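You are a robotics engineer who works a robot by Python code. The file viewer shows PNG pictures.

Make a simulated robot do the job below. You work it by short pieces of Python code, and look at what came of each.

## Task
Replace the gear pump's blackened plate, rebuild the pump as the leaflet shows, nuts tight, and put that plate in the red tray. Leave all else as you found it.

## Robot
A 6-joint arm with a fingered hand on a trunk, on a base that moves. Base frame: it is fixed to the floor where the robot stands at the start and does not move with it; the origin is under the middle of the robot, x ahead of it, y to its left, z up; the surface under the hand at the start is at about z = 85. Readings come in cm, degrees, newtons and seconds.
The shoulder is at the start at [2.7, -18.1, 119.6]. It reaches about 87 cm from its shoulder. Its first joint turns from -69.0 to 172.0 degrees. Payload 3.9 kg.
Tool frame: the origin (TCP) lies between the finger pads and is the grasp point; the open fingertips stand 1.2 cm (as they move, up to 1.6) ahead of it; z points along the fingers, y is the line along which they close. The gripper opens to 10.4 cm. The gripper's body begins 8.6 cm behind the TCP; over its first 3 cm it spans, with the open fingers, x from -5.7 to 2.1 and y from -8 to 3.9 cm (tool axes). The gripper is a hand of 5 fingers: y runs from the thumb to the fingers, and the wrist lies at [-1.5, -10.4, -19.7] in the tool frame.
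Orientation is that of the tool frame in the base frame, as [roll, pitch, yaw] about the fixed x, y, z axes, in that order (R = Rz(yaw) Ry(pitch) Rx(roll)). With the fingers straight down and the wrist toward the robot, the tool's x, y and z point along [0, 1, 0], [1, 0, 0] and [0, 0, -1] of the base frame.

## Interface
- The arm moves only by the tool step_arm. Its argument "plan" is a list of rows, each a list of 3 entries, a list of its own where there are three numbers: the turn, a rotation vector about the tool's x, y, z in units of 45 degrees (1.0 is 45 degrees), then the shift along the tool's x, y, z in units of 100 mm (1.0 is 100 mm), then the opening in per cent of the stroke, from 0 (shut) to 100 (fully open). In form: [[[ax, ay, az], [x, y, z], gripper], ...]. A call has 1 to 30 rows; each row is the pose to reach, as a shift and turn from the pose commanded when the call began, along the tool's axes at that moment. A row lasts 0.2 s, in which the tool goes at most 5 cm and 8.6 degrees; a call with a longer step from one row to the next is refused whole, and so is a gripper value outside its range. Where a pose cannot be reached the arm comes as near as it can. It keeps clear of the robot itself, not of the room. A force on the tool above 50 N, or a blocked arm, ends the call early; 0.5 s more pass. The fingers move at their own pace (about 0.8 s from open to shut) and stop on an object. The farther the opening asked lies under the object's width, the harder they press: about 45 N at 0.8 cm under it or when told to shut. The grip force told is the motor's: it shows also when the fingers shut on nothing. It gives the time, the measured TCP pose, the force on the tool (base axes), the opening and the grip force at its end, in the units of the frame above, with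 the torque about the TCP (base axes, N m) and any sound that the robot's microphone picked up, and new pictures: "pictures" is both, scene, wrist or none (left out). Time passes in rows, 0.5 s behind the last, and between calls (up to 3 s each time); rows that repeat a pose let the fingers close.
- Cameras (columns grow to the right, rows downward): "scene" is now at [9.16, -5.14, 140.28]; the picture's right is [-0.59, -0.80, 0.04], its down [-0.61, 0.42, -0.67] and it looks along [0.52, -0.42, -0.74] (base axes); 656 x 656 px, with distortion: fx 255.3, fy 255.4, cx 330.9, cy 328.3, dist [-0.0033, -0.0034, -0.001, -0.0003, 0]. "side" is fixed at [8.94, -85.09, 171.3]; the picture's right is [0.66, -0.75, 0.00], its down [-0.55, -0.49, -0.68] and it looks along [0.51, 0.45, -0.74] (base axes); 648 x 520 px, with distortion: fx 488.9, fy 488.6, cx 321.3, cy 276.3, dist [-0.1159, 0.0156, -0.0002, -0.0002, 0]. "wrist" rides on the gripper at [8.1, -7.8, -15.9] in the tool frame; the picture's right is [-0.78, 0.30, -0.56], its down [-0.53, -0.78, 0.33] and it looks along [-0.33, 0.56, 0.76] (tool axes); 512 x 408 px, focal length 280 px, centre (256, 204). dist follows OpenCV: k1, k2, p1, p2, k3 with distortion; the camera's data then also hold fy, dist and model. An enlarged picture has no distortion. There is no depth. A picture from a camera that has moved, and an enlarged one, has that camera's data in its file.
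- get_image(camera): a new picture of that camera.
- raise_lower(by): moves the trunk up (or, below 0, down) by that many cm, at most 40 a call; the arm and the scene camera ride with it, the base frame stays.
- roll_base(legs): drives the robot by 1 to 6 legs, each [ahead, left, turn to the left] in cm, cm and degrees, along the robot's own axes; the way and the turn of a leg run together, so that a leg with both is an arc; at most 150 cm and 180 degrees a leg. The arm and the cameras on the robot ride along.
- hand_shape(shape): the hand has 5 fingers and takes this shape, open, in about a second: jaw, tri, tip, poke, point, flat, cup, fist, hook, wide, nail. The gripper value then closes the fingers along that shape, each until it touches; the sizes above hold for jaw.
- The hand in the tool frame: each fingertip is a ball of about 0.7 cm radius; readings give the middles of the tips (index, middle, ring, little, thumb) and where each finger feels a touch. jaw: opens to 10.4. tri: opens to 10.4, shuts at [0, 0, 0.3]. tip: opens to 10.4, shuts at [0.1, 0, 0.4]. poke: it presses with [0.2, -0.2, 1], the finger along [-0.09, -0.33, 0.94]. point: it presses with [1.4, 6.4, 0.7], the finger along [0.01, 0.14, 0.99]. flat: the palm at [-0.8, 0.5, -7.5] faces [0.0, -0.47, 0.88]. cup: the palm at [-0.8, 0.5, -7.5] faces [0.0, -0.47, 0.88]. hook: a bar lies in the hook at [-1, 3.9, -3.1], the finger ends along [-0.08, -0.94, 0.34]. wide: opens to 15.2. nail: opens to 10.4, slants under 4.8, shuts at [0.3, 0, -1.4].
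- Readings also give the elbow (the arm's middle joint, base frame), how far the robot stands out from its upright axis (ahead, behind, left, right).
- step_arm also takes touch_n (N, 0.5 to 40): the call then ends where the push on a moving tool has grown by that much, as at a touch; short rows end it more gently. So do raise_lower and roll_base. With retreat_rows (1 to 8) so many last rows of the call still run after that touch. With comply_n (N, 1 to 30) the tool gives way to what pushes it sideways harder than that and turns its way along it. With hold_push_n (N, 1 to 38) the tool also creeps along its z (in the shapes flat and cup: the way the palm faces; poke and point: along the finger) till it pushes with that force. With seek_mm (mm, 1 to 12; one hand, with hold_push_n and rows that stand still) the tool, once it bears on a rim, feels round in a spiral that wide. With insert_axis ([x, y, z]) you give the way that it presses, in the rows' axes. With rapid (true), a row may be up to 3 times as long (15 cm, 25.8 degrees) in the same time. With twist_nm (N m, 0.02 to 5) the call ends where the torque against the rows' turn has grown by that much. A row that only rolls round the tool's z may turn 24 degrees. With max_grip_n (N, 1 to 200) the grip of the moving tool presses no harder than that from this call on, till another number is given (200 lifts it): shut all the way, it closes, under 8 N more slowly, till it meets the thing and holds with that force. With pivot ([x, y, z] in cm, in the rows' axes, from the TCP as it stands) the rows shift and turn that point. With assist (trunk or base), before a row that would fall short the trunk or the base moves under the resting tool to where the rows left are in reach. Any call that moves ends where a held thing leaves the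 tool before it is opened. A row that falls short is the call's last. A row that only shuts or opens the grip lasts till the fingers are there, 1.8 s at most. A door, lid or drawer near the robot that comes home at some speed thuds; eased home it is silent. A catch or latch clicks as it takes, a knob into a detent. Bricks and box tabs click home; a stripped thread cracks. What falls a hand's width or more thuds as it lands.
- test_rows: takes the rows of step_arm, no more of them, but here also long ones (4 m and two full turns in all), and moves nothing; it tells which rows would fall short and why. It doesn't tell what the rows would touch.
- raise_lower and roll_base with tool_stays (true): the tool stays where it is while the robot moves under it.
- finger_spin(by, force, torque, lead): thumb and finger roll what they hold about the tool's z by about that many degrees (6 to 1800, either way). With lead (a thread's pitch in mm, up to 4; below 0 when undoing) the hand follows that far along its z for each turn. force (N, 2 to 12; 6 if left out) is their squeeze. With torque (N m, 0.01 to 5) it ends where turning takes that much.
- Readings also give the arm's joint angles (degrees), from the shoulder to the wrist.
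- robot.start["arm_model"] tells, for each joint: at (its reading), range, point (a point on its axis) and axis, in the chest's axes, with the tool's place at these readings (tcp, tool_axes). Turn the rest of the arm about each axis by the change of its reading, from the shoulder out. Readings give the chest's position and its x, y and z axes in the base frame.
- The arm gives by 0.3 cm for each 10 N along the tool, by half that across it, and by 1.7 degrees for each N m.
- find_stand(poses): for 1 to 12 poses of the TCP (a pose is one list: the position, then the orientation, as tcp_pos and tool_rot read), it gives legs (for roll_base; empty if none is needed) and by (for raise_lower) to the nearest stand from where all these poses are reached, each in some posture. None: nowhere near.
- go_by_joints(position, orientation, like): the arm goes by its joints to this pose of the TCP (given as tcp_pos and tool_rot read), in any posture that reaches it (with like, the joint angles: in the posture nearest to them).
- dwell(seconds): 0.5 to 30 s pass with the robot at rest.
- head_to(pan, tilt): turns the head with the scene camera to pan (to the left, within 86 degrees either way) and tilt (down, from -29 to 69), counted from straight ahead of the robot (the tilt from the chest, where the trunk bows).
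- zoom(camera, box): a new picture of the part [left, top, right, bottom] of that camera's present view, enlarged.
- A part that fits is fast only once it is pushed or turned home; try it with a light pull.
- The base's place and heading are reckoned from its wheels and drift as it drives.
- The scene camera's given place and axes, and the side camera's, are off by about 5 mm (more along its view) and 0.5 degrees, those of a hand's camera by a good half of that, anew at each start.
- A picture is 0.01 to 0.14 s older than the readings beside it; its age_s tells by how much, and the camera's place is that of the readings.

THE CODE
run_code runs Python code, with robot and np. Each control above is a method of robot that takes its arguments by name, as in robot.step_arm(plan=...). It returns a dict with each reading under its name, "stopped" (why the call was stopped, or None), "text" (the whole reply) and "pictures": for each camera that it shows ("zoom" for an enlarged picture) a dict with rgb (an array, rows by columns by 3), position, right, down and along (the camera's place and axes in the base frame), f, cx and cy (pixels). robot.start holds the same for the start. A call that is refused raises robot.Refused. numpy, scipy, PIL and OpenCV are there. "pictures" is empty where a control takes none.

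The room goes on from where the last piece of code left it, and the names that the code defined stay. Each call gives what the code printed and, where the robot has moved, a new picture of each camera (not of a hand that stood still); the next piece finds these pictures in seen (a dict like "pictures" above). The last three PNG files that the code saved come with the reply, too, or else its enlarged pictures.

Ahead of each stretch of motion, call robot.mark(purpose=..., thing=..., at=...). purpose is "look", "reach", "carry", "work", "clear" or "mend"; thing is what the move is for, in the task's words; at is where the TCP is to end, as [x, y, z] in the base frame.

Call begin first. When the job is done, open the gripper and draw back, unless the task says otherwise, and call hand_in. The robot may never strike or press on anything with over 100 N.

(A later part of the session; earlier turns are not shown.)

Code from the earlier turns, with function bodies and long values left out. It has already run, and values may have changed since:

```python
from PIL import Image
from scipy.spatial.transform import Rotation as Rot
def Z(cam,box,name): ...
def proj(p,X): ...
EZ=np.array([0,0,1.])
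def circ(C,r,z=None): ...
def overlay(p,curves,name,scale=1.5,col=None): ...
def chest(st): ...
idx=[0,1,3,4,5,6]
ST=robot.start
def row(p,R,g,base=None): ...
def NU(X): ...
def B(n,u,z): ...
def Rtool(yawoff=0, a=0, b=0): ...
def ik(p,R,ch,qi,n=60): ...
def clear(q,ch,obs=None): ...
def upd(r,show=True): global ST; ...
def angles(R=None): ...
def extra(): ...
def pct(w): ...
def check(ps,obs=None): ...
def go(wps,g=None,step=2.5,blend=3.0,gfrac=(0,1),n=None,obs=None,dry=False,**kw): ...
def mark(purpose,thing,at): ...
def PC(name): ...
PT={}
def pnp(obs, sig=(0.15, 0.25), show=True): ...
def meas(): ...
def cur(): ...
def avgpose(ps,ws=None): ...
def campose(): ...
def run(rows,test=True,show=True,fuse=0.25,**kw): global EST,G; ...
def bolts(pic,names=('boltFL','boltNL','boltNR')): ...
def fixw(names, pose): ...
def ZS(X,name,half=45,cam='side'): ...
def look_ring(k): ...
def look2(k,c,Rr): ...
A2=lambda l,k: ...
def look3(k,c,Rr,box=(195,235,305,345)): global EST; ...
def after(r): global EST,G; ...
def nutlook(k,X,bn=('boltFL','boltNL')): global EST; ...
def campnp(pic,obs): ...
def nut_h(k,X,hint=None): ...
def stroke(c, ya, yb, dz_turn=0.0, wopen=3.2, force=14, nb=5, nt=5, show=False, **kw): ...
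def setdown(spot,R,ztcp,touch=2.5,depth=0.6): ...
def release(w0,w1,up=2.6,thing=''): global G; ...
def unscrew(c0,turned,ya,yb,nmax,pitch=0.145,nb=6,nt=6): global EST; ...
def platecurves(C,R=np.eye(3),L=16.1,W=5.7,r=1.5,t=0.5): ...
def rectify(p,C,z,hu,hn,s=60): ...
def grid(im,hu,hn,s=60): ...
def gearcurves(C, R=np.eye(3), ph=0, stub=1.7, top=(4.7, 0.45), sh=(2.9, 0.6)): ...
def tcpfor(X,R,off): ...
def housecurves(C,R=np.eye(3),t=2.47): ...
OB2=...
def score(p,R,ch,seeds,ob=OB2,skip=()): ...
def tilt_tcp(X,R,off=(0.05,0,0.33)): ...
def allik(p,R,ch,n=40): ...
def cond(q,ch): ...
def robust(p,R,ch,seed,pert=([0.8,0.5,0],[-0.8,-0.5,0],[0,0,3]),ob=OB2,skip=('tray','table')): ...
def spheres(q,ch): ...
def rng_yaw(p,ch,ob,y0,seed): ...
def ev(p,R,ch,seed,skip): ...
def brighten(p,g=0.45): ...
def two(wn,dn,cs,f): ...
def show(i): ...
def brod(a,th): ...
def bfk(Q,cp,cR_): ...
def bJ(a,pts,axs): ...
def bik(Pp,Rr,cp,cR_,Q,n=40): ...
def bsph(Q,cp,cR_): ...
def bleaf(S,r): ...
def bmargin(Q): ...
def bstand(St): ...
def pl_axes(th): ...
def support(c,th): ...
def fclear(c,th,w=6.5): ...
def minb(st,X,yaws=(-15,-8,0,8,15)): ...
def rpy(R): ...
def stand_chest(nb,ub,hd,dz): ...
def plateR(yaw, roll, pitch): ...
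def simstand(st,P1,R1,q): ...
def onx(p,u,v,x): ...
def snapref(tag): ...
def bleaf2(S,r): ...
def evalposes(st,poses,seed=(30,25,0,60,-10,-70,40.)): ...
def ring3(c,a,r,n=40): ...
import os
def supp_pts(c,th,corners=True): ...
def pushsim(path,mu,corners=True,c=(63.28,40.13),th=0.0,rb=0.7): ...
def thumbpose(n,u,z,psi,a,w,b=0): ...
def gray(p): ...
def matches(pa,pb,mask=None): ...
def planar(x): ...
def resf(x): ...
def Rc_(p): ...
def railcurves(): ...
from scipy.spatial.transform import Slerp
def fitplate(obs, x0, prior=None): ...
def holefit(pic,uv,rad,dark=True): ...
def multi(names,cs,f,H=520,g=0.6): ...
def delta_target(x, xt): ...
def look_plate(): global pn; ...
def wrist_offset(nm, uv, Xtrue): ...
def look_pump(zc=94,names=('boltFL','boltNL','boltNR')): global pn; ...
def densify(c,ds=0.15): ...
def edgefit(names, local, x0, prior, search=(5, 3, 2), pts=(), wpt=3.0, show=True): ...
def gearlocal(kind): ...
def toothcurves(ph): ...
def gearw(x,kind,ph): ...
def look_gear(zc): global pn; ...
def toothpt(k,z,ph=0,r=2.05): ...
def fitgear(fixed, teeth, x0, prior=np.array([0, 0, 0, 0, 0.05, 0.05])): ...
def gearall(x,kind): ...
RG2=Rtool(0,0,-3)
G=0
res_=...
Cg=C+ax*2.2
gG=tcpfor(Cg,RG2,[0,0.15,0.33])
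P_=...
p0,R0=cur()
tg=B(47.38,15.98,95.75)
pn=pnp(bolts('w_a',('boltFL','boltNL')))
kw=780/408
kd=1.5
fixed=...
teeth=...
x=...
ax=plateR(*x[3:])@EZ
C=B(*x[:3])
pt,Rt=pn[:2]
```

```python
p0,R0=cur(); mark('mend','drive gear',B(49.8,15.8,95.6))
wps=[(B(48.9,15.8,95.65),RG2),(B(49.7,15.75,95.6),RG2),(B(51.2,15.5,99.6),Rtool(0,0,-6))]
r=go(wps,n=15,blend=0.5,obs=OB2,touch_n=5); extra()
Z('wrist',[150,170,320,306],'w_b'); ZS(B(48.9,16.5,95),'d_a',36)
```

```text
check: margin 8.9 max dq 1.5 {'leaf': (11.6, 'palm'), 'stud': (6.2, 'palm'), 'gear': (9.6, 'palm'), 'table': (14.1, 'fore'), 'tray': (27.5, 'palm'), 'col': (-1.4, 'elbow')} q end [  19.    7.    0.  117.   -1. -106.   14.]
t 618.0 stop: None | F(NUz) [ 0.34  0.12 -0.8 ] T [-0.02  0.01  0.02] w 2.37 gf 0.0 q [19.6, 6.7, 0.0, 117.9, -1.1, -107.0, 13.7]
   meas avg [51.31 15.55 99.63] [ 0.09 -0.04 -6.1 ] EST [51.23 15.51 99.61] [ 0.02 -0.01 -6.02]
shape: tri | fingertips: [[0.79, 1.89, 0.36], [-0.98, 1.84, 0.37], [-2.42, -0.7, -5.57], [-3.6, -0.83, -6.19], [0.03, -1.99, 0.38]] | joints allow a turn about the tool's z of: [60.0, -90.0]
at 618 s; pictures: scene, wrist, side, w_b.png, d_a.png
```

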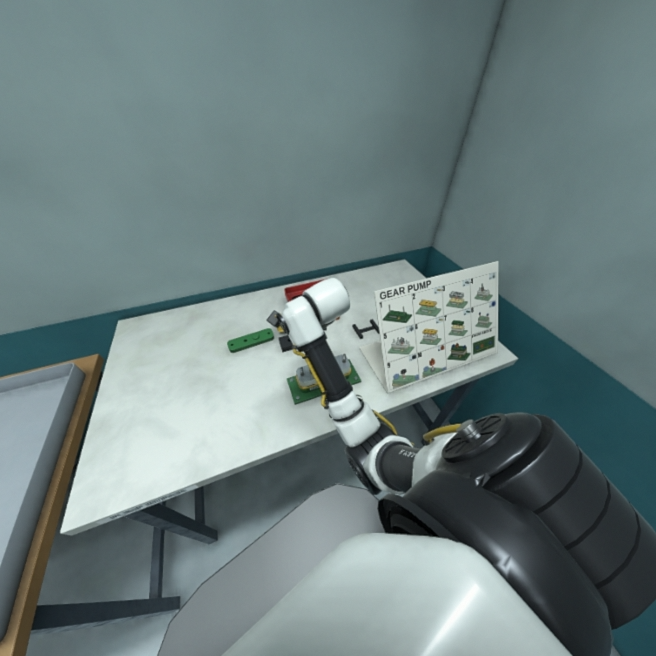

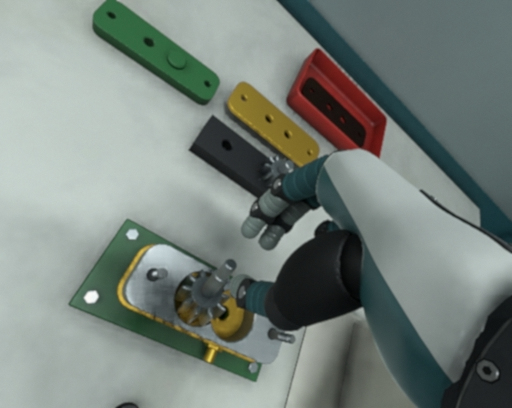

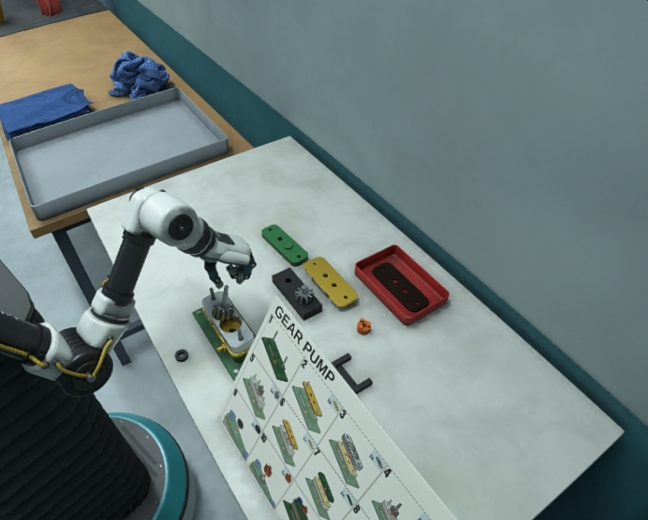

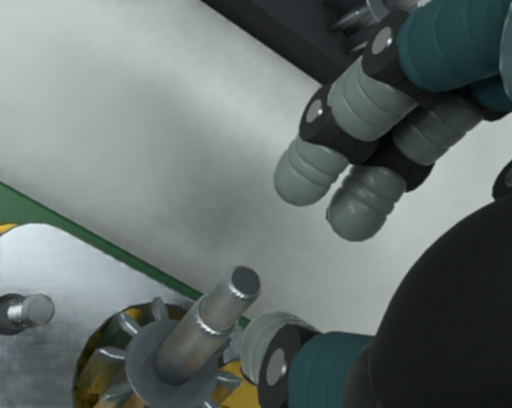

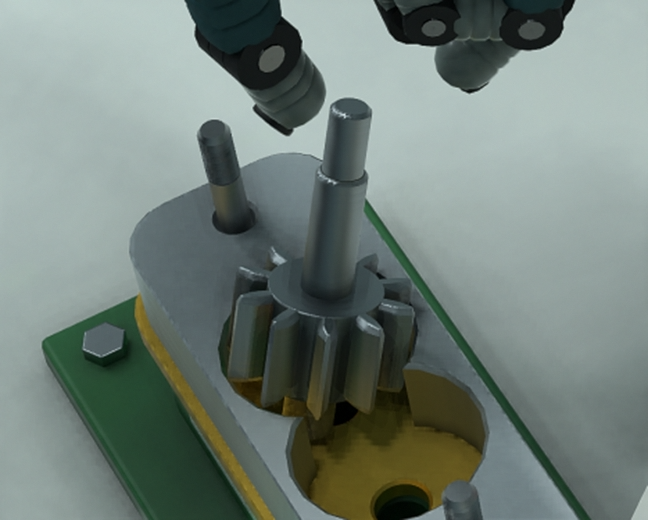

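```python
Z('wrist',[20,110,340,365],'w_a'); pn=pnp(bolts('w_a',('boltFL','boltNL'))); fixw(['w_a','w_b'],pn[:2])
x,res_=fitplate([('w_b',(0,0,4.83),(246,281)),('d_a',(0,0,4.83),(350,106)),('w_b',(0,0,0),(172,364)),('d_a',(0,0,0),(327,285))],[49,15.95,93.4,0,-22,0],np.array([0,0,0,100,0,0])); print(x,res_)
ax=plateR(*x[3:])@EZ; C=B(*x[:3]); print(NU(ax),np.degrees(np.arccos(ax[2])),'stub',NU(C-3.9*ax))
r=robot.hand_shape(shape='tip'); upd(r); G=100
RG3=Rtool(0,5,-11); Cg=C+ax*1.95; gG=tcpfor(Cg,RG3,[0.06,0,0.32]); print(NU(Cg),NU(gG),'shaft dir in tool',RG3.T@ax)
p0,R0=cur(); sl=Slerp([0,1],Rot.from_matrix([R0,RG3]))
P_=[(p0,R0,pct(3.0))]+[(p0+(gG+ax*3.2-p0)*t,sl(t*0.7).as_matrix(),pct(3.0)) for t in (0.3,0.7,1)]+[(gG+ax*s,sl(min(1,1.05-s/9)).as_matrix(),pct(3.0)) for s in (2.5,1.8,1.1,0.55,0.18,0)]
check([(p,R) for p,R,g in P_],OB2)
r=run([row(*t) for t in P_],touch_n=3,max_grip_n=30); extra()
Z('wrist',[20,110,340,365],'w_a'); pn=pnp(bolts('w_a',('boltFL','boltNL'))); Z('wrist',[180,190,310,294],'w_b'); fixw(['w_a','w_b'],pn[:2]); ZS(B(49.5,16.5,95),'d_a',30)
multi(['w_b','d_a'],[B(*x[:3])+c@plateR(*x[3:]).T for c in gearlocal('drive')],'b_ov.png',H=780); os.remove('w_a.png')
pt,Rt=pn[:2]; print('shaft in tool',[np.round(Rt.T@(C+ax*h-pt),2).tolist() for h in (1.6,1.95,2.3)])
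```

```text
pnp [51.27 15.48 99.64] [ 0.15 -0.01 -6.1 ] by cam [51.28 15.54 99.64] read [51.23 15.51 99.61] res [-0. -0.  0.  0.]
[ 48.96  15.8   93.27   0.   -21.01   9.93] [-0.4  0.1  0.2  0.3  0.9 -0.8 -0.9  0.  -0.  -0.  -0.   0.   0.   0. ]
[ 0.35 -0.17  0.92] 23.147386030318273 stub [47.58 16.47 89.69]
t 618.9 stop: None | F(NUz) [ 0.46  0.19 -1.  ] T [-0.01 -0.01 -0.02] w 9.5 gf 0.1 q [19.6, 6.7, 0.0, 118.0, -1.1, -107.0, 13.7]
[49.65 15.46 95.07] [49.71 15.5  95.38] shaft dir in tool [ 0.09  0.17 -0.98]
check: margin 7.7 max dq 2.7 {'leaf': (12.0, 'palm'), 'stud': (5.8, 'palm'), 'gear': (8.3, 'palm'), 'table': (13.3, 'palm'), 'tray': (26.4, 'palm'), 'col': (-1.5, 'elbow')} q end [  17.    2.    0.  112.   -9. -104.    9.]
t 622.7 stop: None | F(NUz) [-0.12  0.34  0.6 ] T [ 0.02 -0.01  0.04] w 2.9 gf 0.1 q [17.0, 2.0, 0.0, 113.2, -9.3, -104.9, 9.1]
   meas avg [49.82 15.47 95.37] [  0.17   4.9  -10.79] EST [49.74 15.49 95.38] [  0.04   4.97 -10.95]
shape: tip | fingertips: [[0.09, 2.15, 0.42], [-0.98, -0.42, -4.68], [-2.42, -0.7, -5.57], [-3.6, -0.83, -6.19], [-0.06, -2.34, 0.27]] | joints allow a turn about the tool's z of: [70.0, -90.0]
pnp [49.76 15.48 95.37] [  0.24   5.   -10.81] by cam [49.81 15.48 95.38] read [49.74 15.49 95.38] res [-0.01 -0.01  0.01  0.01]
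shaft in tool [[0.01, -0.12, 0.66], [0.04, -0.06, 0.32], [0.07, 0.0, -0.02]]
at 623 s; pictures: scene, wrist, side, b_ov.png
```

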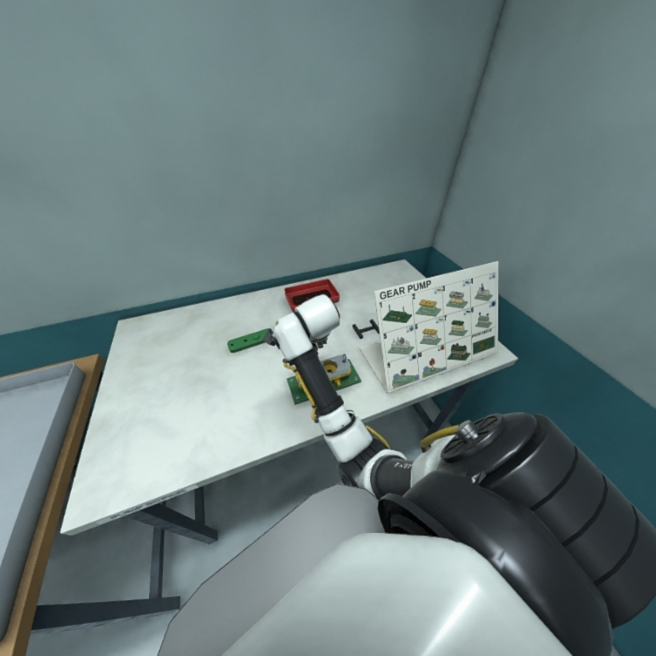

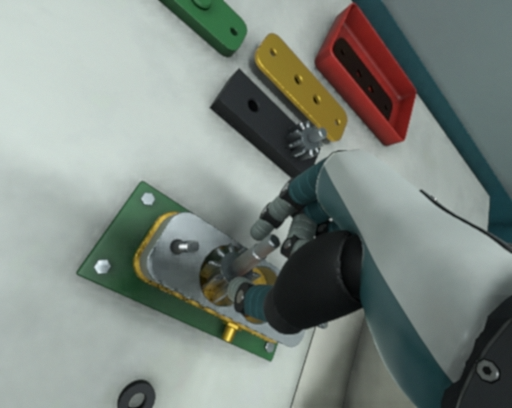

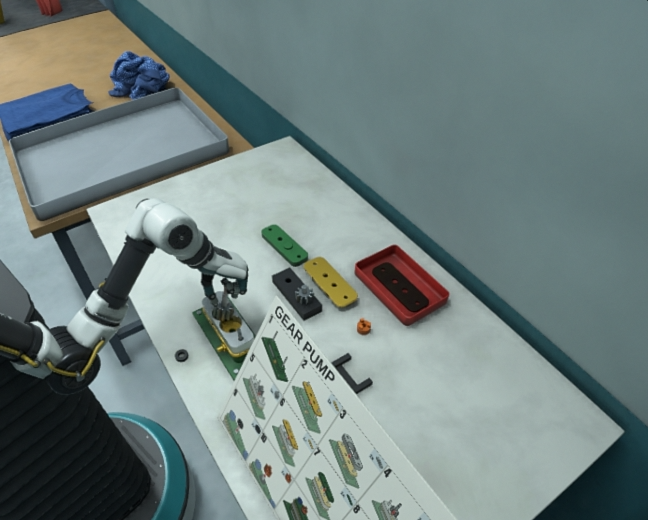

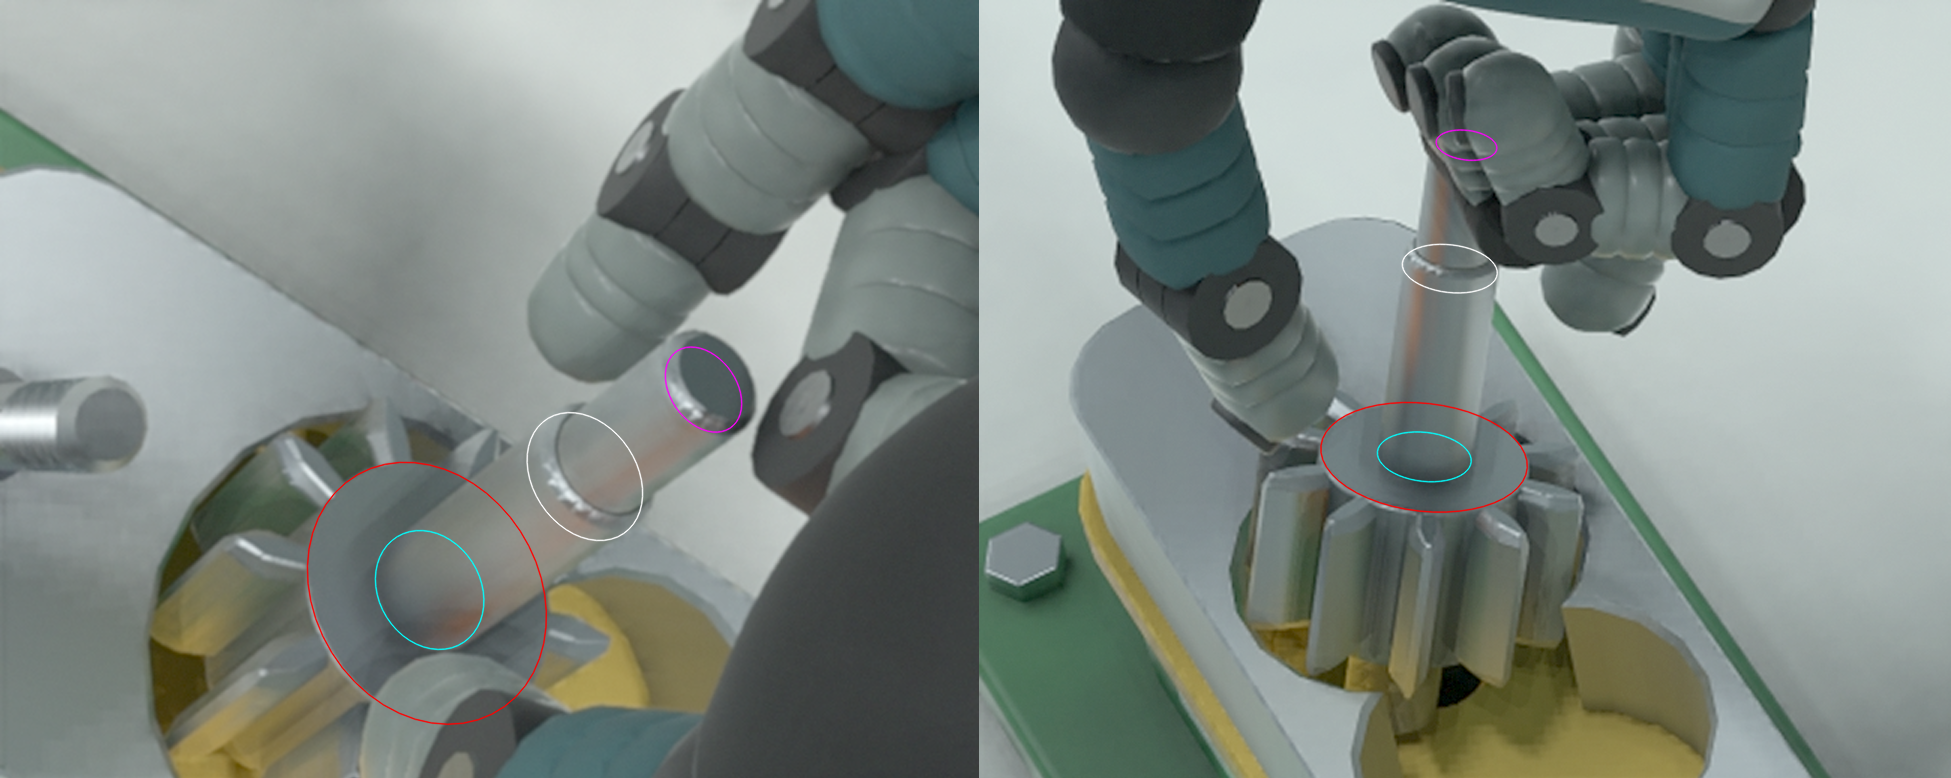

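```python
r=run([[[0,0,0],[0,0,0],0]]*3,test=False,max_grip_n=17); extra()
if r['grip_width']>0.8:
    p0,R0=cur(); dv=ax*1.25+B(-0.08,0,0.03)
    r=run([row(p0+dv*t,R0,0) for t in (0.06,0.2,0.42,0.68,0.9,1)],touch_n=6); extra()
Z('wrist',[20,110,340,365],'w_a'); pn=pnp(bolts('w_a',('boltFL','boltNL'))); Z('wrist',[180,190,310,294],'w_b'); fixw(['w_a','w_b'],pn[:2]); ZS(B(49.5,16.5,95),'d_a',30); os.remove('w_a.png')
```

```text
t 625.1 stop: stopped in row 3: the held thing left the tool; the commanded pose is now the measured one | F(NUz) [-0.22 -0.05 -0.9 ] T [-0.03  0.05  0.02] w 0.01 gf 13.3 q [16.9, 2.0, 0.0, 113.2, -9.2, -104.8, 9.1]
   meas avg [49.81 15.5  95.34] [  0.17   4.89 -10.78] EST [49.81 15.5  95.34] [  0.17   4.89 -10.78]
mean force: [-0.16, 0.16, 0.1] | shape: tip | fingertips: [[0.22, 0.45, 0.42], [-0.98, -0.42, -4.68], [-2.41, -0.75, -5.66], [-3.6, -0.83, -6.19], [0.04, -0.92, 0.24]] | joints allow a turn about the tool's z of: [70.0, -90.0] | stopped in row 3: the held thing left the tool; the commanded pose is now the measured one
pnp [49.75 15.51 95.33] [  0.22   5.   -10.8 ] by cam [49.79 15.51 95.36] read [49.81 15.5  95.34] res [-0.01 -0.    0.01  0.  ]
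at 625 s; pictures: scene, wrist, side, w_b.png, d_a.png
```

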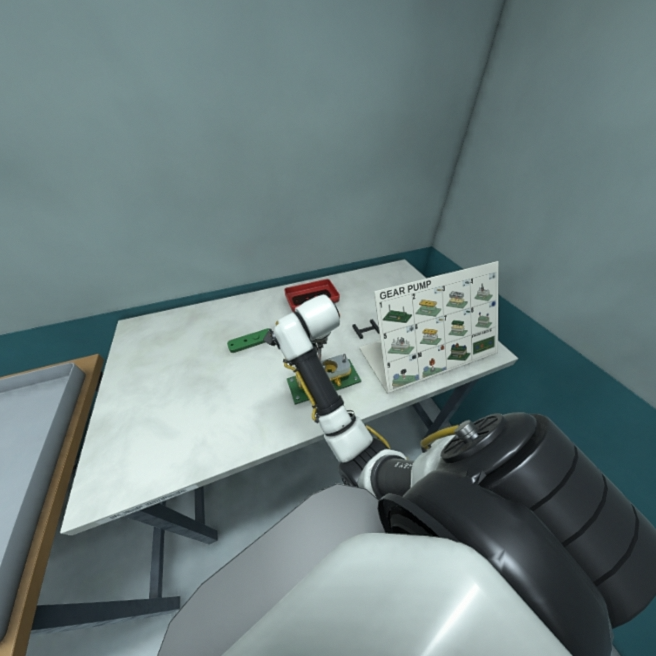

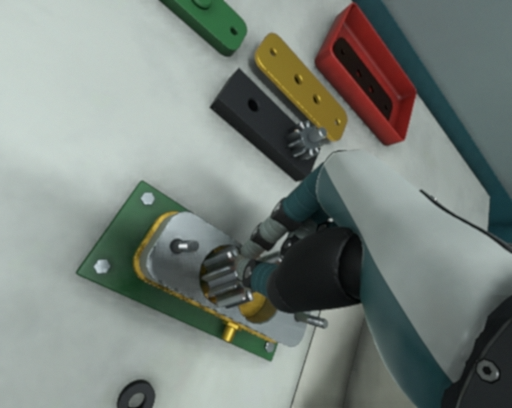

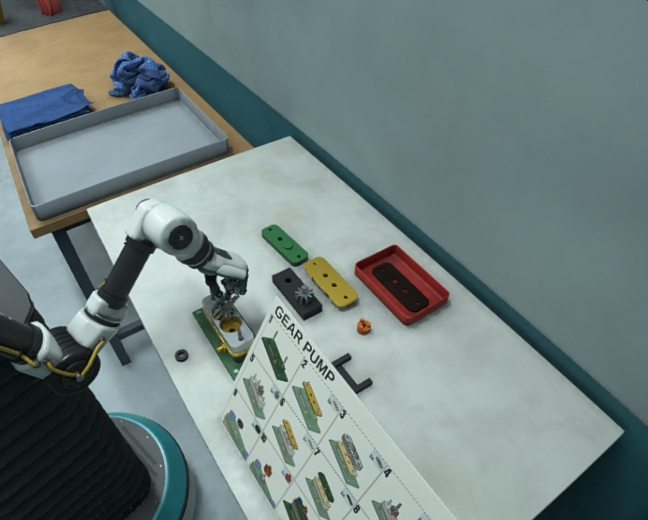

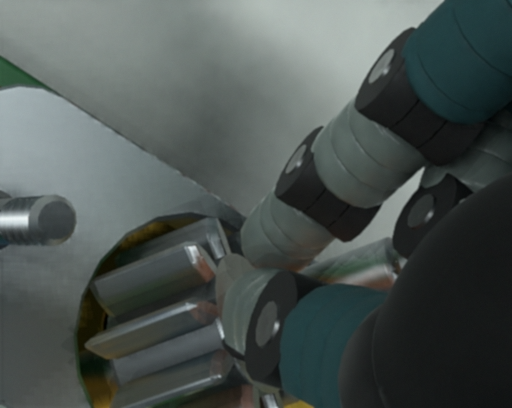

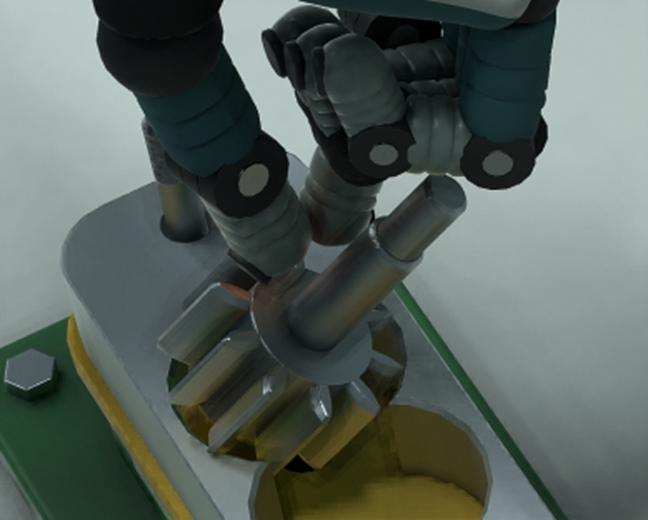

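```python
ZS(B(49.5,16.5,94),'s_a',32,'scene'); Z('wrist',[160,190,340,334],'w_c'); fixw(['w_c'],pn[:2])
fixed=[('d_a',(0,0,4.83),(448,194)),('d_a',(0,0,0),(312,325))]
teeth=[('w_b',-0.15,(197,248)),('w_b',-2.3,(92,287)),('w_b',-0.15,(205,308)),('w_b',-2.3,(86,345)),('d_a',-0.15,(217,285)),('d_a',-2.3,(158,342)),('d_a',-0.15,(229,338)),('d_a',-2.3,(169,398)),('d_a',-0.15,(268,392)),('d_a',-2.3,(208,450)),('d_a',-0.15,(325,418)),('d_a',-0.15,(376,410)),('d_a',-2.3,(315,468))]
for ph in (-12,0,12): x=fitgear(fixed,teeth,[49.1,16.6,93.3,ph,-33,-22],np.array([0,0,0,0,0.02,0.02]))
```

```text
gear [ 48.97  16.52  93.39 -10.2  -38.2  -12.8 ] rms 2.5 [ 2.8 -0.2  0.7 -0.8 -1.4 -0.5  4.3 -1.2 -8.5  0.1  6.6  1.3 -0.3 -0.2  0.1 -0.4 -2.5  3.1 -1.6 -0.4  0.2  0.7  0.6 -1.3  0.2  1.2 -1.1  0.4 -0.
 -2.7]
gear [ 48.97  16.52  93.39 -10.2  -38.2  -12.8 ] rms 2.5 [ 2.8 -0.2  0.7 -0.8 -1.4 -0.5  4.3 -1.2 -8.5  0.1  6.6  1.3 -0.3 -0.2  0.1 -0.4 -2.5  3.1 -1.6 -0.4  0.2  0.7  0.6 -1.3  0.2  1.2 -1.1  0.4 -0.
 -2.7]
gear [ 48.97  16.52  93.39  28.47 -23.45 -33.35] rms 2.5 [ 2.8 -0.2  0.7 -0.8 -1.4 -0.5  4.3 -1.2 -8.5  0.1  6.6  1.3 -0.3 -0.2  0.1 -0.4 -2.5  3.1 -1.6 -0.4  0.2  0.7  0.6 -1.3  0.2  1.2 -1.1  0.4 -0.
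 -2.7]
at 625 s; pictures: s_a.png, w_c.png
```

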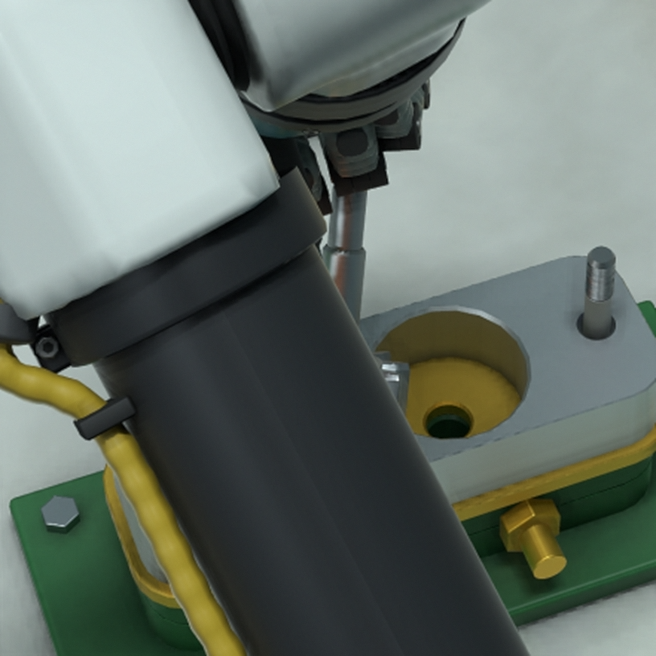

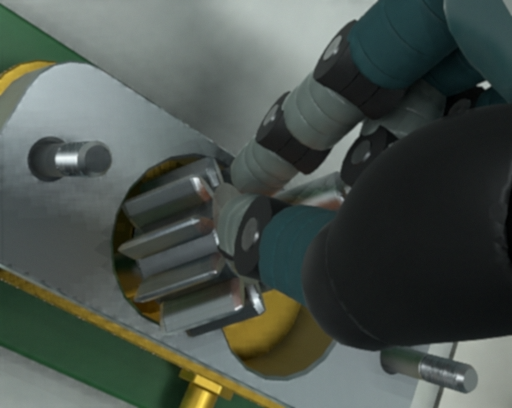

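```python
x=fitgear(fixed,teeth,[49.1,16.6,93.3,-12,-33,-22],np.array([0,0,0,0,0.02,0.02]))
Rg_=plateR(*x[3:]); ax=Rg_@EZ; C=B(*x[:3]); print('axis',NU(ax),'tilt',np.degrees(np.arccos(ax[2]))); pt,Rt=pn[:2]
for h in (-3.9,-2.35,-1.17,0,2,2.85,4.8): print(h,NU(C+ax*h),'tool',np.round(Rt.T@(C+ax*h-pt),2))
for k in range(10): print(k,'top',NU(C+Rg_@B(*toothpt(k,0))),'bot',NU(C+Rg_@B(*toothpt(k,-2.35))))
multi(['w_c','d_a','s_a'],gearall(x,'drive')+[circ(B(48.40,15.98,91.92),2.27),circ(B(48.40,15.98,89.47),0.71)],'b_ov.png',H=600)
```

```text
gear [ 48.97  16.52  93.39 -10.2  -38.2  -12.8 ] rms 2.5 [ 2.8 -0.2  0.7 -0.8 -1.4 -0.5  4.3 -1.2 -8.5  0.1  6.6  1.3 -0.3 -0.2  0.1 -0.4 -2.5  3.1 -1.6 -0.4  0.2  0.7  0.6 -1.3  0.2  1.2 -1.1  0.4 -0.
 -2.7]
axis [0.55 0.32 0.77] tilt 39.976166404719294
-3.9 [46.81 15.26 90.4 ] tool [ 0.69 -1.97  5.36]
-2.35 [47.67 15.76 91.59] tool [ 0.08 -1.35  4.08]
-1.17 [48.32 16.14 92.49] tool [-0.38 -0.87  3.1 ]
0 [48.97 16.52 93.39] tool [-0.84 -0.39  2.14]
2 [50.08 17.17 94.92] tool [-1.62  0.42  0.49]
2.85 [50.55 17.45 95.57] tool [-1.96  0.76 -0.22]
4.8 [51.63 18.08 97.07] tool [-2.72  1.55 -1.83]
0 top [48.34 18.44 93.03] bot [47.04 17.68 91.23]
1 top [49.39 18.24 92.35] bot [48.09 17.48 90.55]
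2 top [50.28 17.39 92.07] bot [48.98 16.62 90.27]
3 top [50.67 16.2  92.29] bot [49.37 15.44 90.49]
4 top [50.41 15.14 92.93] bot [49.11 14.38 91.13]
5 top [49.6  14.61 93.75] bot [48.3  13.84 91.94]
6 top [48.55 14.8  94.42] bot [47.25 14.04 92.62]
7 top [47.66 15.66 94.7 ] bot [46.36 14.9  92.9 ]
8 top [47.27 16.85 94.48] bot [45.97 16.08 92.68]
9 top [47.53 17.91 93.84] bot [46.23 17.14 92.04]
at 625 s; pictures: none, as the robot has not moved
```

```python
print(os.getcwd(), os.path.exists('b_ov.png'))
im=Image.open('b_ov.png'); print(im.size); im.resize((1800,int(1800*im.size[1]/im.size[0])),Image.LANCZOS).save('e_ov.png')
```

```text
/workdir/runs/start0 True
(2101, 598)
at 625 s; pictures: e_ov.png
```

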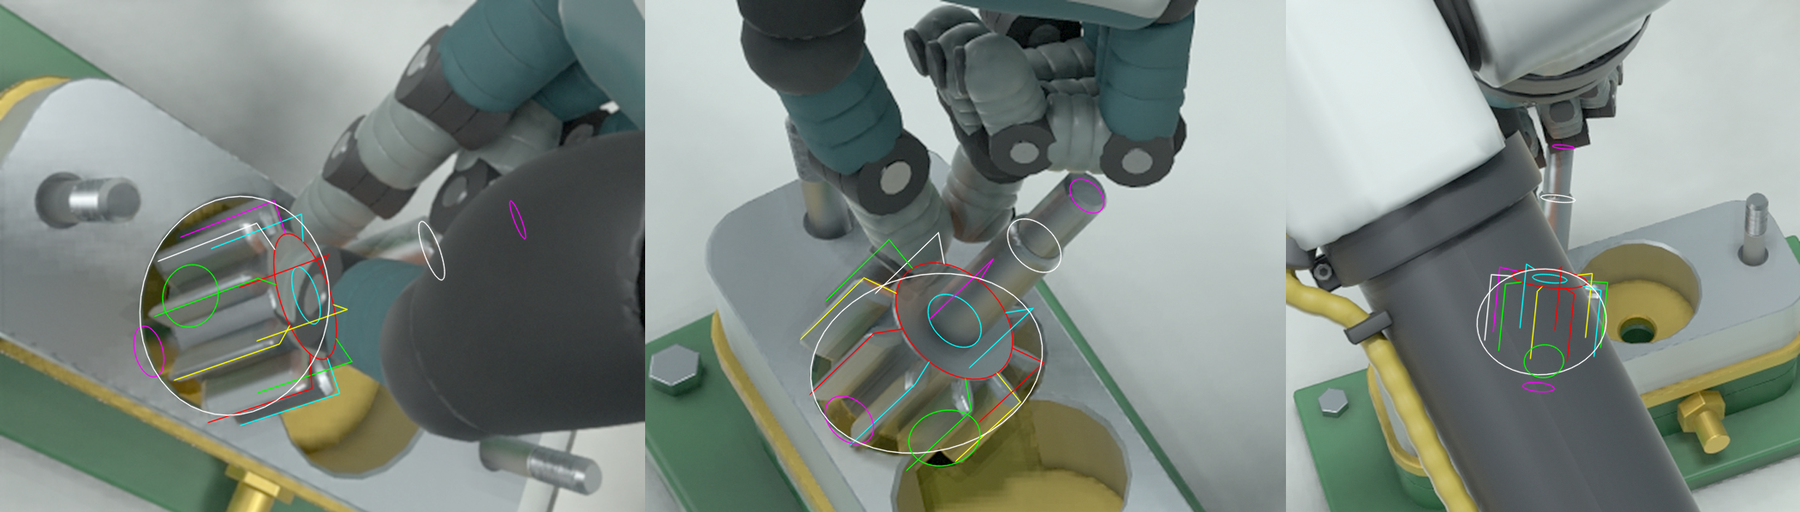

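```python
pt,Rt=pn[:2]; pd=PC('d_a'); pw=PC('w_b')
for xx in (-4.6,-5.0): print('little DIP',onx(pd,383,155,xx),'PIP',onx(pd,497,162,xx-0.3))
print('mid DIP',onx(pw,423,210,-0.2),'idx DIP',onx(pw,297,160,0.95),'idx PIP',onx(pw,382,67,1.1),'thumb IP',onx(pw,267,323,0.9))
gap=(B(*toothpt(9,0))+B(*toothpt(0,0)))/2; gap=Rg_@gap; gap/=np.linalg.norm(gap); print('gap dir',NU(gap))
yaw1=np.degrees(np.arctan2(NU(gap)[1],-NU(gap)[0])); print(yaw1)
Cp=C-0.55*ax
FING=[((0.05,2.2,0.35),(0.05,3.55,-1.1),0.75),((0.05,3.55,-1.1),(0.2,4.6,-3.5),0.85),((0.2,4.6,-3.5),(0.5,4.6,-7),0.95),((0,-2.2,0.3),(0,-3.3,-2.1),0.8),((0,-3.3,-2.1),(0,-4.3,-5.5),1.1)]
def fingstud(p,R,op=0):
    best=9
    for a,b,r_ in FING:
        for t in np.linspace(0,1,8):
            v=np.array(a)*(1-t)+np.array(b)*t; v[1]+=np.sign(v[1])*op*max(0,1+v[2]/7); X=NU(p+R@v)
            for s in ((48.36,11.49),(48.45,24.08)): best=min(best,np.hypot(np.hypot(X[0]-s[0],X[1]-s[1])-0.4,max(0,X[2]-94.86))-r_)
    return round(best,2)
ch=chest(ST); q=np.array(ST['joint angles'])
def rep(X,R,q,op=0):
    p=tcpfor(X,R,[0.05,0,0.33]); q,e=ik(p,R,ch,q,100); c=clear(q,ch,OB2)
    print(np.round(angles(R)),NU(p),'e',round(e,2),np.round(q[idx]),'cd',round(cond(q,ch),1),{k:c[k][0] for k in ('leaf','stud','table','col')},'fing',fingstud(p,R,op)); return q
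for yw in (20,40,yaw1): q=rep(Cp+[0,0,5],Rtool(yw,0,0),q)
q=rep(Cp,Rtool(yaw1,0,0),q,1.0); q1=q
for yw in (58,50,42,35):
    q=q1
    for a in (15,28): q,_=ik(tcpfor(B(48.4,16,94),Rtool(yw,a,0),[0,0,.33]),Rtool(yw,a,0),ch,q,60)
    q=rep(B(48.4,15.98,94),Rtool(yw,40,0),q); q=rep(B(48.4,15.98,92.75),Rtool(yw,40,0),q,0.8)
```

```text
little DIP [-4.6  -0.73 -5.  ] PIP [-4.9   1.4  -4.29]
little DIP [-5.   -0.92 -5.36] PIP [-5.3   1.2  -4.66]
mid DIP [-0.2   0.35 -3.17] idx DIP [ 0.95  1.31 -0.8 ] idx PIP [ 1.1   2.36 -2.91] thumb IP [ 0.9  -1.83 -1.62]
gap dir [-0.53  0.85  0.03]
57.88164591495437
[20. -0. -0.] [48.68 16.39 98.3 ] e 0.0 [  7.  20. 127.  21. -95.   8.] cd 5.4 {'leaf': 11.0, 'stud': 8.7, 'table': 16.2, 'col': 5.6} fing 4.58
[40. -0. -0.] [48.7  16.38 98.3 ] e 0.0 [  7.  33. 125.  42. -88.  -2.] cd 5.4 {'leaf': 10.0, 'stud': 8.1, 'table': 17.1, 'col': 9.6} fing 3.97
[58. -0.  0.] [48.71 16.37 98.3 ] e 0.0 [  9.  38. 121.  59. -87. -18.] cd 5.8 {'leaf': 8.3, 'stud': 7.7, 'table': 17.1, 'col': 11.5} fing 3.51
[58. -0.  0.] [48.71 16.37 93.3 ] e 0.0 [  6.  33. 116.  54. -84. -24.] cd 6.7 {'leaf': 6.4, 'stud': 3.0, 'table': 12.1, 'col': 9.8} fing 1.62
[58. 40.  0.] [48.25 15.89 94.28] e 0.0 [ -7.   5. 129.   5. -69. -53.] cd 6.8 {'leaf': 14.0, 'stud': 2.1, 'table': 11.6, 'col': -1.4} fing 0.11
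[58. 40.  0.] [48.25 15.89 93.03] e 0.0 [ -8.   5. 128.   5. -67. -53.] cd 7.1 {'leaf': 13.9, 'stud': 1.1, 'table': 10.3, 'col': -1.5} fing -0.21
[50. 40.  0.] [48.27 15.87 94.28] e 0.0 [ -5.  -2. 127.  -6. -69. -51.] cd 7.4 {'leaf': 14.8, 'stud': 2.1, 'table': 11.6, 'col': -5.7} fing 0.54
[50. 40.  0.] [48.27 15.87 93.03] e 0.0 [ -6.  -2. 126.  -6. -67. -51.] cd 7.7 {'leaf': 14.8, 'stud': 1.1, 'table': 10.3, 'col': -5.7} fing 0.36
[42. 40. -0.] [48.28 15.85 94.28] e 0.0 [ -4.  -8. 125. -16. -68. -47.] cd 7.9 {'leaf': 15.7, 'stud': 2.1, 'table': 11.6, 'col': -6.0} fing 1.04
[42. 40. -0.] [48.28 15.85 93.03] e 0.0 [ -5.  -8. 123. -16. -66. -46.] cd 8.1 {'leaf': 15.6, 'stud': 1.0, 'table': 10.3, 'col': -6.0} fing 0.96
[35. 40. -0.] [48.3  15.84 94.28] e 0.0 [ -2. -12. 122. -25. -67. -42.] cd 8.1 {'leaf': 16.4, 'stud': 2.2, 'table': 11.6, 'col': -6.0} fing 1.5
[35. 40. -0.] [48.3  15.84 93.03] e 0.0 [ -3. -12. 120. -25. -65. -41.] cd 8.2 {'leaf': 16.3, 'stud': 1.2, 'table': 10.3, 'col': -6.0} fing 1.43
at 625 s; pictures: none, as the robot has not moved
```

```python
for a0 in (5,8):
    q1=rep(Cp,Rtool(yaw1,a0,0),q1,1.0)
for A in (47,):
  q=q1
  for yw in (58,70,80,90,100,110,120,130):
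    for a in (15,28,40): q,_=ik(tcpfor(B(48.4,16,94),Rtool(yw,a if yw==58 else A,0),[0,0,.33]),Rtool(yw,a if yw==58 else A,0),ch,q,60)
    q=rep(B(48.4,15.98,92.75),Rtool(yw,A,0),q,0.6)
# curled fingers, from earlier side pictures
for nm in ('d_a',): 
    print('ring/mid tips',ST['fingertips'])
```

```text
[58.  5.  0.] [48.68 16.36 93.3 ] e 0.0 [  4.  31. 119.  48. -83. -26.] cd 6.5 {'leaf': 8.0, 'stud': 2.7, 'table': 12.1, 'col': 9.1} fing 1.45
[58.  8. -0.] [48.67 16.35 93.3 ] e 0.0 [  3.  30. 121.  44. -82. -27.] cd 6.3 {'leaf': 8.9, 'stud': 2.6, 'table': 12.0, 'col': 8.6} fing 1.34
[58. 47.  0.] [48.22 15.87 93.01] e 0.0 [-11.   0. 127.  -1. -59. -59.] cd 7.7 {'leaf': 14.2, 'stud': 1.0, 'table': 9.7, 'col': -4.3} fing -0.44
[70. 47.  0.] [48.21 15.91 93.01] e 0.0 [-13.  13. 129.  16. -57. -63.] cd 6.8 {'leaf': 12.9, 'stud': 1.5, 'table': 9.7, 'col': 2.9} fing -0.79
[80. 47.  0.] [48.2  15.94 93.01] e 0.0 [-15.  25. 129.  30. -53. -66.] cd 6.3 {'leaf': 11.9, 'stud': 2.2, 'table': 9.7, 'col': 7.3} fing -0.83
[90. 47. -0.] [48.19 15.98 93.01] e 0.0 [-16.  37. 128.  46. -47. -72.] cd 5.9 {'leaf': 9.9, 'stud': 3.0, 'table': 9.7, 'col': 10.9} fing -0.15
[100.  47.  -0.] [48.2  16.02 93.01] e 0.0 [-16.  47. 125.  64. -44. -84.] cd 5.4 {'leaf': 7.9, 'stud': 2.5, 'table': 9.7, 'col': 13.5} fing 0.45
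[110.  47.   0.] [48.21 16.05 93.01] e 0.0 [-13.  52. 120.  82. -47. -99.] cd 5.2 {'leaf': 5.7, 'stud': 1.6, 'table': 9.7, 'col': 14.8} fing 0.89
[120.  47.  -0.] [48.22 16.08 93.01] e 0.0 [  -8.   53.  114.   95.  -56. -113.] cd 6.1 {'leaf': 3.1, 'stud': 0.8, 'table': 9.7, 'col': 14.9} fing 1.3
[130.  47.   0.] [48.24 16.11 93.01] e 0.0 [  -1.   50.  108.  100.  -69. -123.] cd 7.0 {'leaf': 0.5, 'stud': 0.4, 'table': 9.7, 'col': 14.4} fing 1.37
ring/mid tips [[0.22, 0.45, 0.42], [-0.98, -0.42, -4.68], [-2.41, -0.75, -5.66], [-3.6, -0.83, -6.19], [0.04, -0.92, 0.24]]
at 625 s; pictures: none, as the robot has not moved
```

```python
xg=x.copy(); Cp=C-0.72*ax; RG4=Rtool(yaw1,7,0); gG=tcpfor(Cp,RG4,[0.06,0,0.35]); print(NU(Cp),NU(gG))
mark('mend','drive gear',gG); G=0
p0,R0=cur()
r=go([(p0+B(0,-0.2,3.2),Rtool(5,5,-8)),(gG+[0,0,6.6],Rtool(40,7,-2)),(gG+[0,0,5.4],RG4)],g=pct(4.8),gfrac=(0.3,0.7),obs=OB2,step=2.2,blend=1.5,max_grip_n=35); extra()
assert abs(ST['fingertips'][0][1]-ST['fingertips'][4][1])>5.8
r=go([(gG+[0,0,1.3],RG4)],n=9,obs=OB2,touch_n=3); extra()
Z('wrist',[20,110,400,408],'w_a'); ZS(B(49.5,16.5,95),'d_a',36); ZS(B(49.5,16.5,95),'s_a',32,'scene')
fixw(['w_a'],avgpose([cur(),meas(),campose()]))
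multi(['w_a','d_a','s_a'],gearall(xg,'drive'),'e_ov.png',H=540)
```

```text
[48.57 16.29 92.84] [48.59 16.3  93.19]
check: margin 8.3 max dq 4.9 {'leaf': (10.1, 'wrist'), 'stud': (5.9, 'palm'), 'gear': (8.3, 'palm'), 'table': (13.5, 'palm'), 'tray': (26.5, 'palm'), 'col': (-1.4, 'elbow')} q end [  7.  35.   0. 125.  50. -87. -20.]
t 629.5 stop: None | F(NUz) [ 0.17 -0.15 -0.1 ] T [-0.01  0.01  0.  ] w 4.73 gf 0.1 q [6.9, 35.9, 0.0, 126.7, 50.0, -87.8, -18.5]
   meas avg [48.43 16.37 98.55] [57.62  7.07 -0.26] EST [48.55 16.32 98.58] [57.82  7.02 -0.07]
shape: tip | fingertips: [[0.03, 3.09, 0.42], [-0.95, -0.42, -4.84], [-2.45, -0.7, -5.52], [-3.6, -0.83, -6.19], [0.0, -3.24, 0.29]] | joints allow a turn about the tool's z of: [60.0, -50.0]
check: margin 18.2 max dq 0.9 {'leaf': (9.0, 'wrist'), 'stud': (3.7, 'palm'), 'gear': (10.9, 'palm'), 'table': (13.2, 'palm'), 'tray': (29.3, 'palm'), 'col': (9.2, 'upper')} q end [  4.  31.   0. 122.  46. -84. -25.]
t 631.8 stop: None | F(NUz) [-0.86  0.64  1.  ] T [-0.    0.02 -0.05] w 4.73 gf 0.1 q [3.8, 32.3, 0.0, 122.8, 46.8, -84.0, -24.0]
   meas avg [48.5  16.47 94.49] [58.    6.9  -0.13] EST [48.57 16.34 94.49] [57.91  6.97 -0.03]
shape: tip | fingertips: [[0.03, 3.09, 0.42], [-0.95, -0.42, -4.84], [-2.45, -0.7, -5.52], [-3.6, -0.83, -6.19], [0.0, -3.24, 0.29]] | joints allow a turn about the tool's z of: [60.0, -50.0]
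at 632 s; pictures: scene, wrist, side, e_ov.png
```

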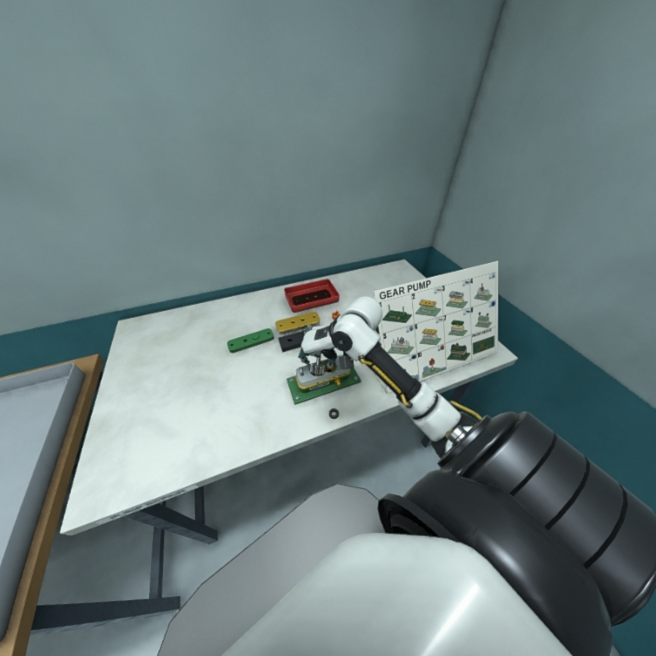

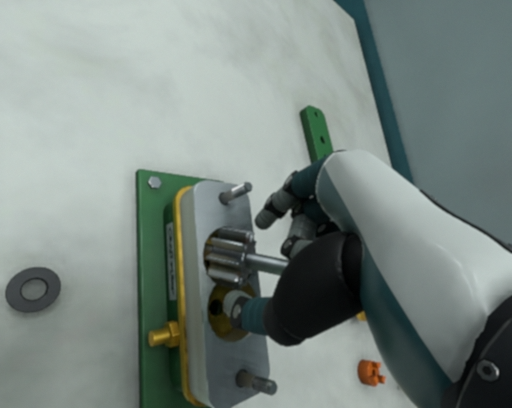

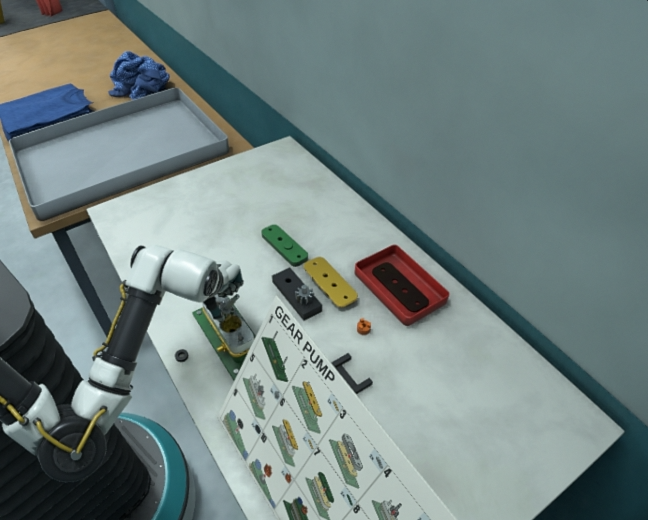

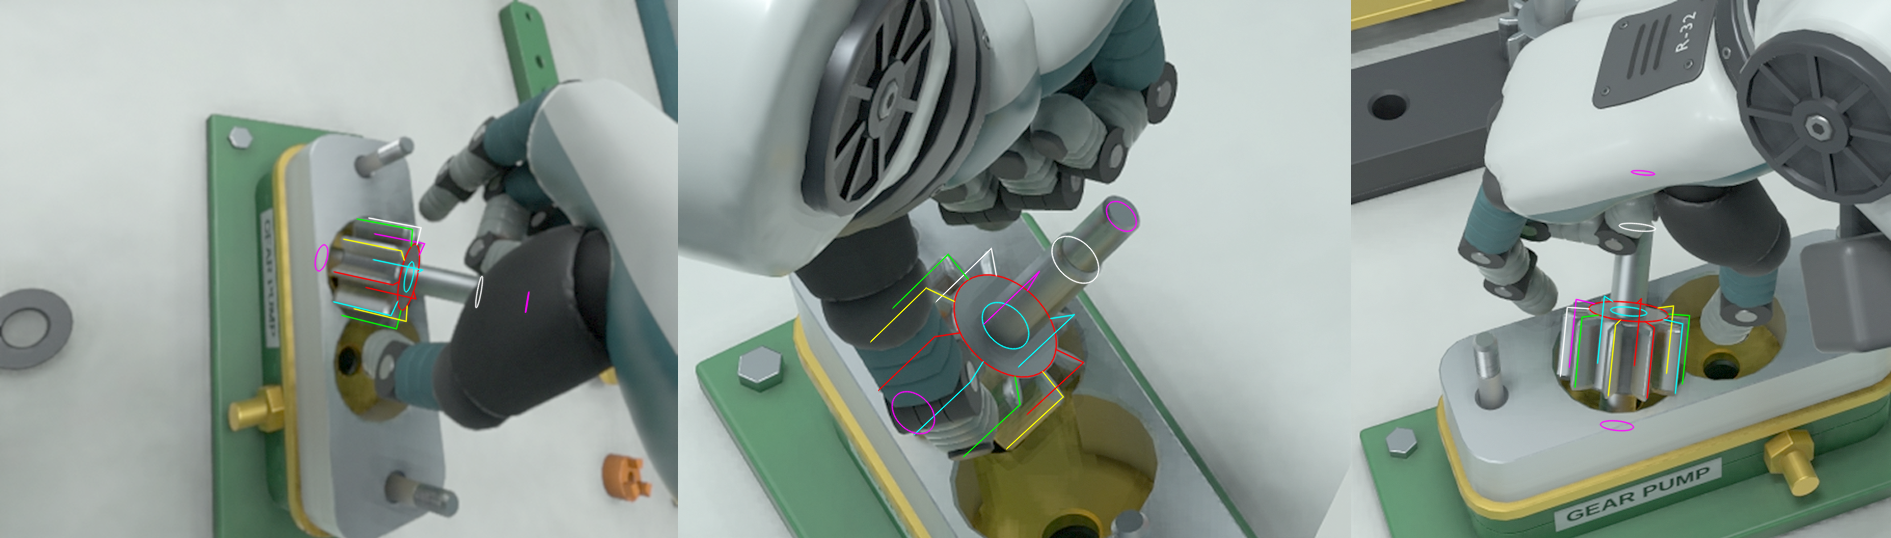

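```python
print({k:np.round(NU(v),2).tolist() for k,v in PT.items()})
Z('wrist',[130,160,330,408],'w_a'); Z('wrist',[195,200,315,296],'w_b')
p=PC('w_a'); cs=[circ(B(48.36,11.49,94.86),0.33),circ(B(48.45,24.08,94.86),0.33),circ(PT['boltNL'],0.55)]
overlay(brighten(p,0.7),cs,'e_ov.png',2.0); print(p['rgb'].shape,[np.round(proj(p,X)[0],1) for X in (B(48.36,11.49,94.86),B(48.45,24.08,94.86),PT['boltNL'])])
os.remove('w_a.png')
```

```text
{'boltFL': [51.56, 8.66, 86.37], 'boltNL': [45.15, 8.7, 86.37], 'boltNR': [45.24, 26.91, 86.37], 'boss': [48.47, 19.56, 94.41], 'holdL': [66.5, 12.25, 87.33], 'holdR': [66.47, 19.2, 87.33], 'hold_c1': [68.96, 8.76, 87.33], 'hold_c2': [68.94, 22.73, 87.33], 'hold_c3': [64.01, 22.73, 87.33], 'hold_c3b': [64.08, 22.76, 85.04], 'nutL': [48.36, 11.49, 95.77], 'nutR': [48.42, 24.12, 95.77], 'p1': [63.26, 33.8, 86.78], 'p2': [63.28, 38.33, 86.78], 'p3': [63.29, 41.94, 86.78], 'p4': [63.32, 46.44, 86.78], 'shaft': [48.38, 16.0, 96.58], 'ring': [37.37, 16.74, 85.86], 'studR': [48.46, 24.05, 94.86]}
(408, 512, 3) [array([284.8,  42.1]), array([325.2, 369.5]), array([132.8,  34.8])]
at 632 s; pictures: w_b.png, e_ov.png
```

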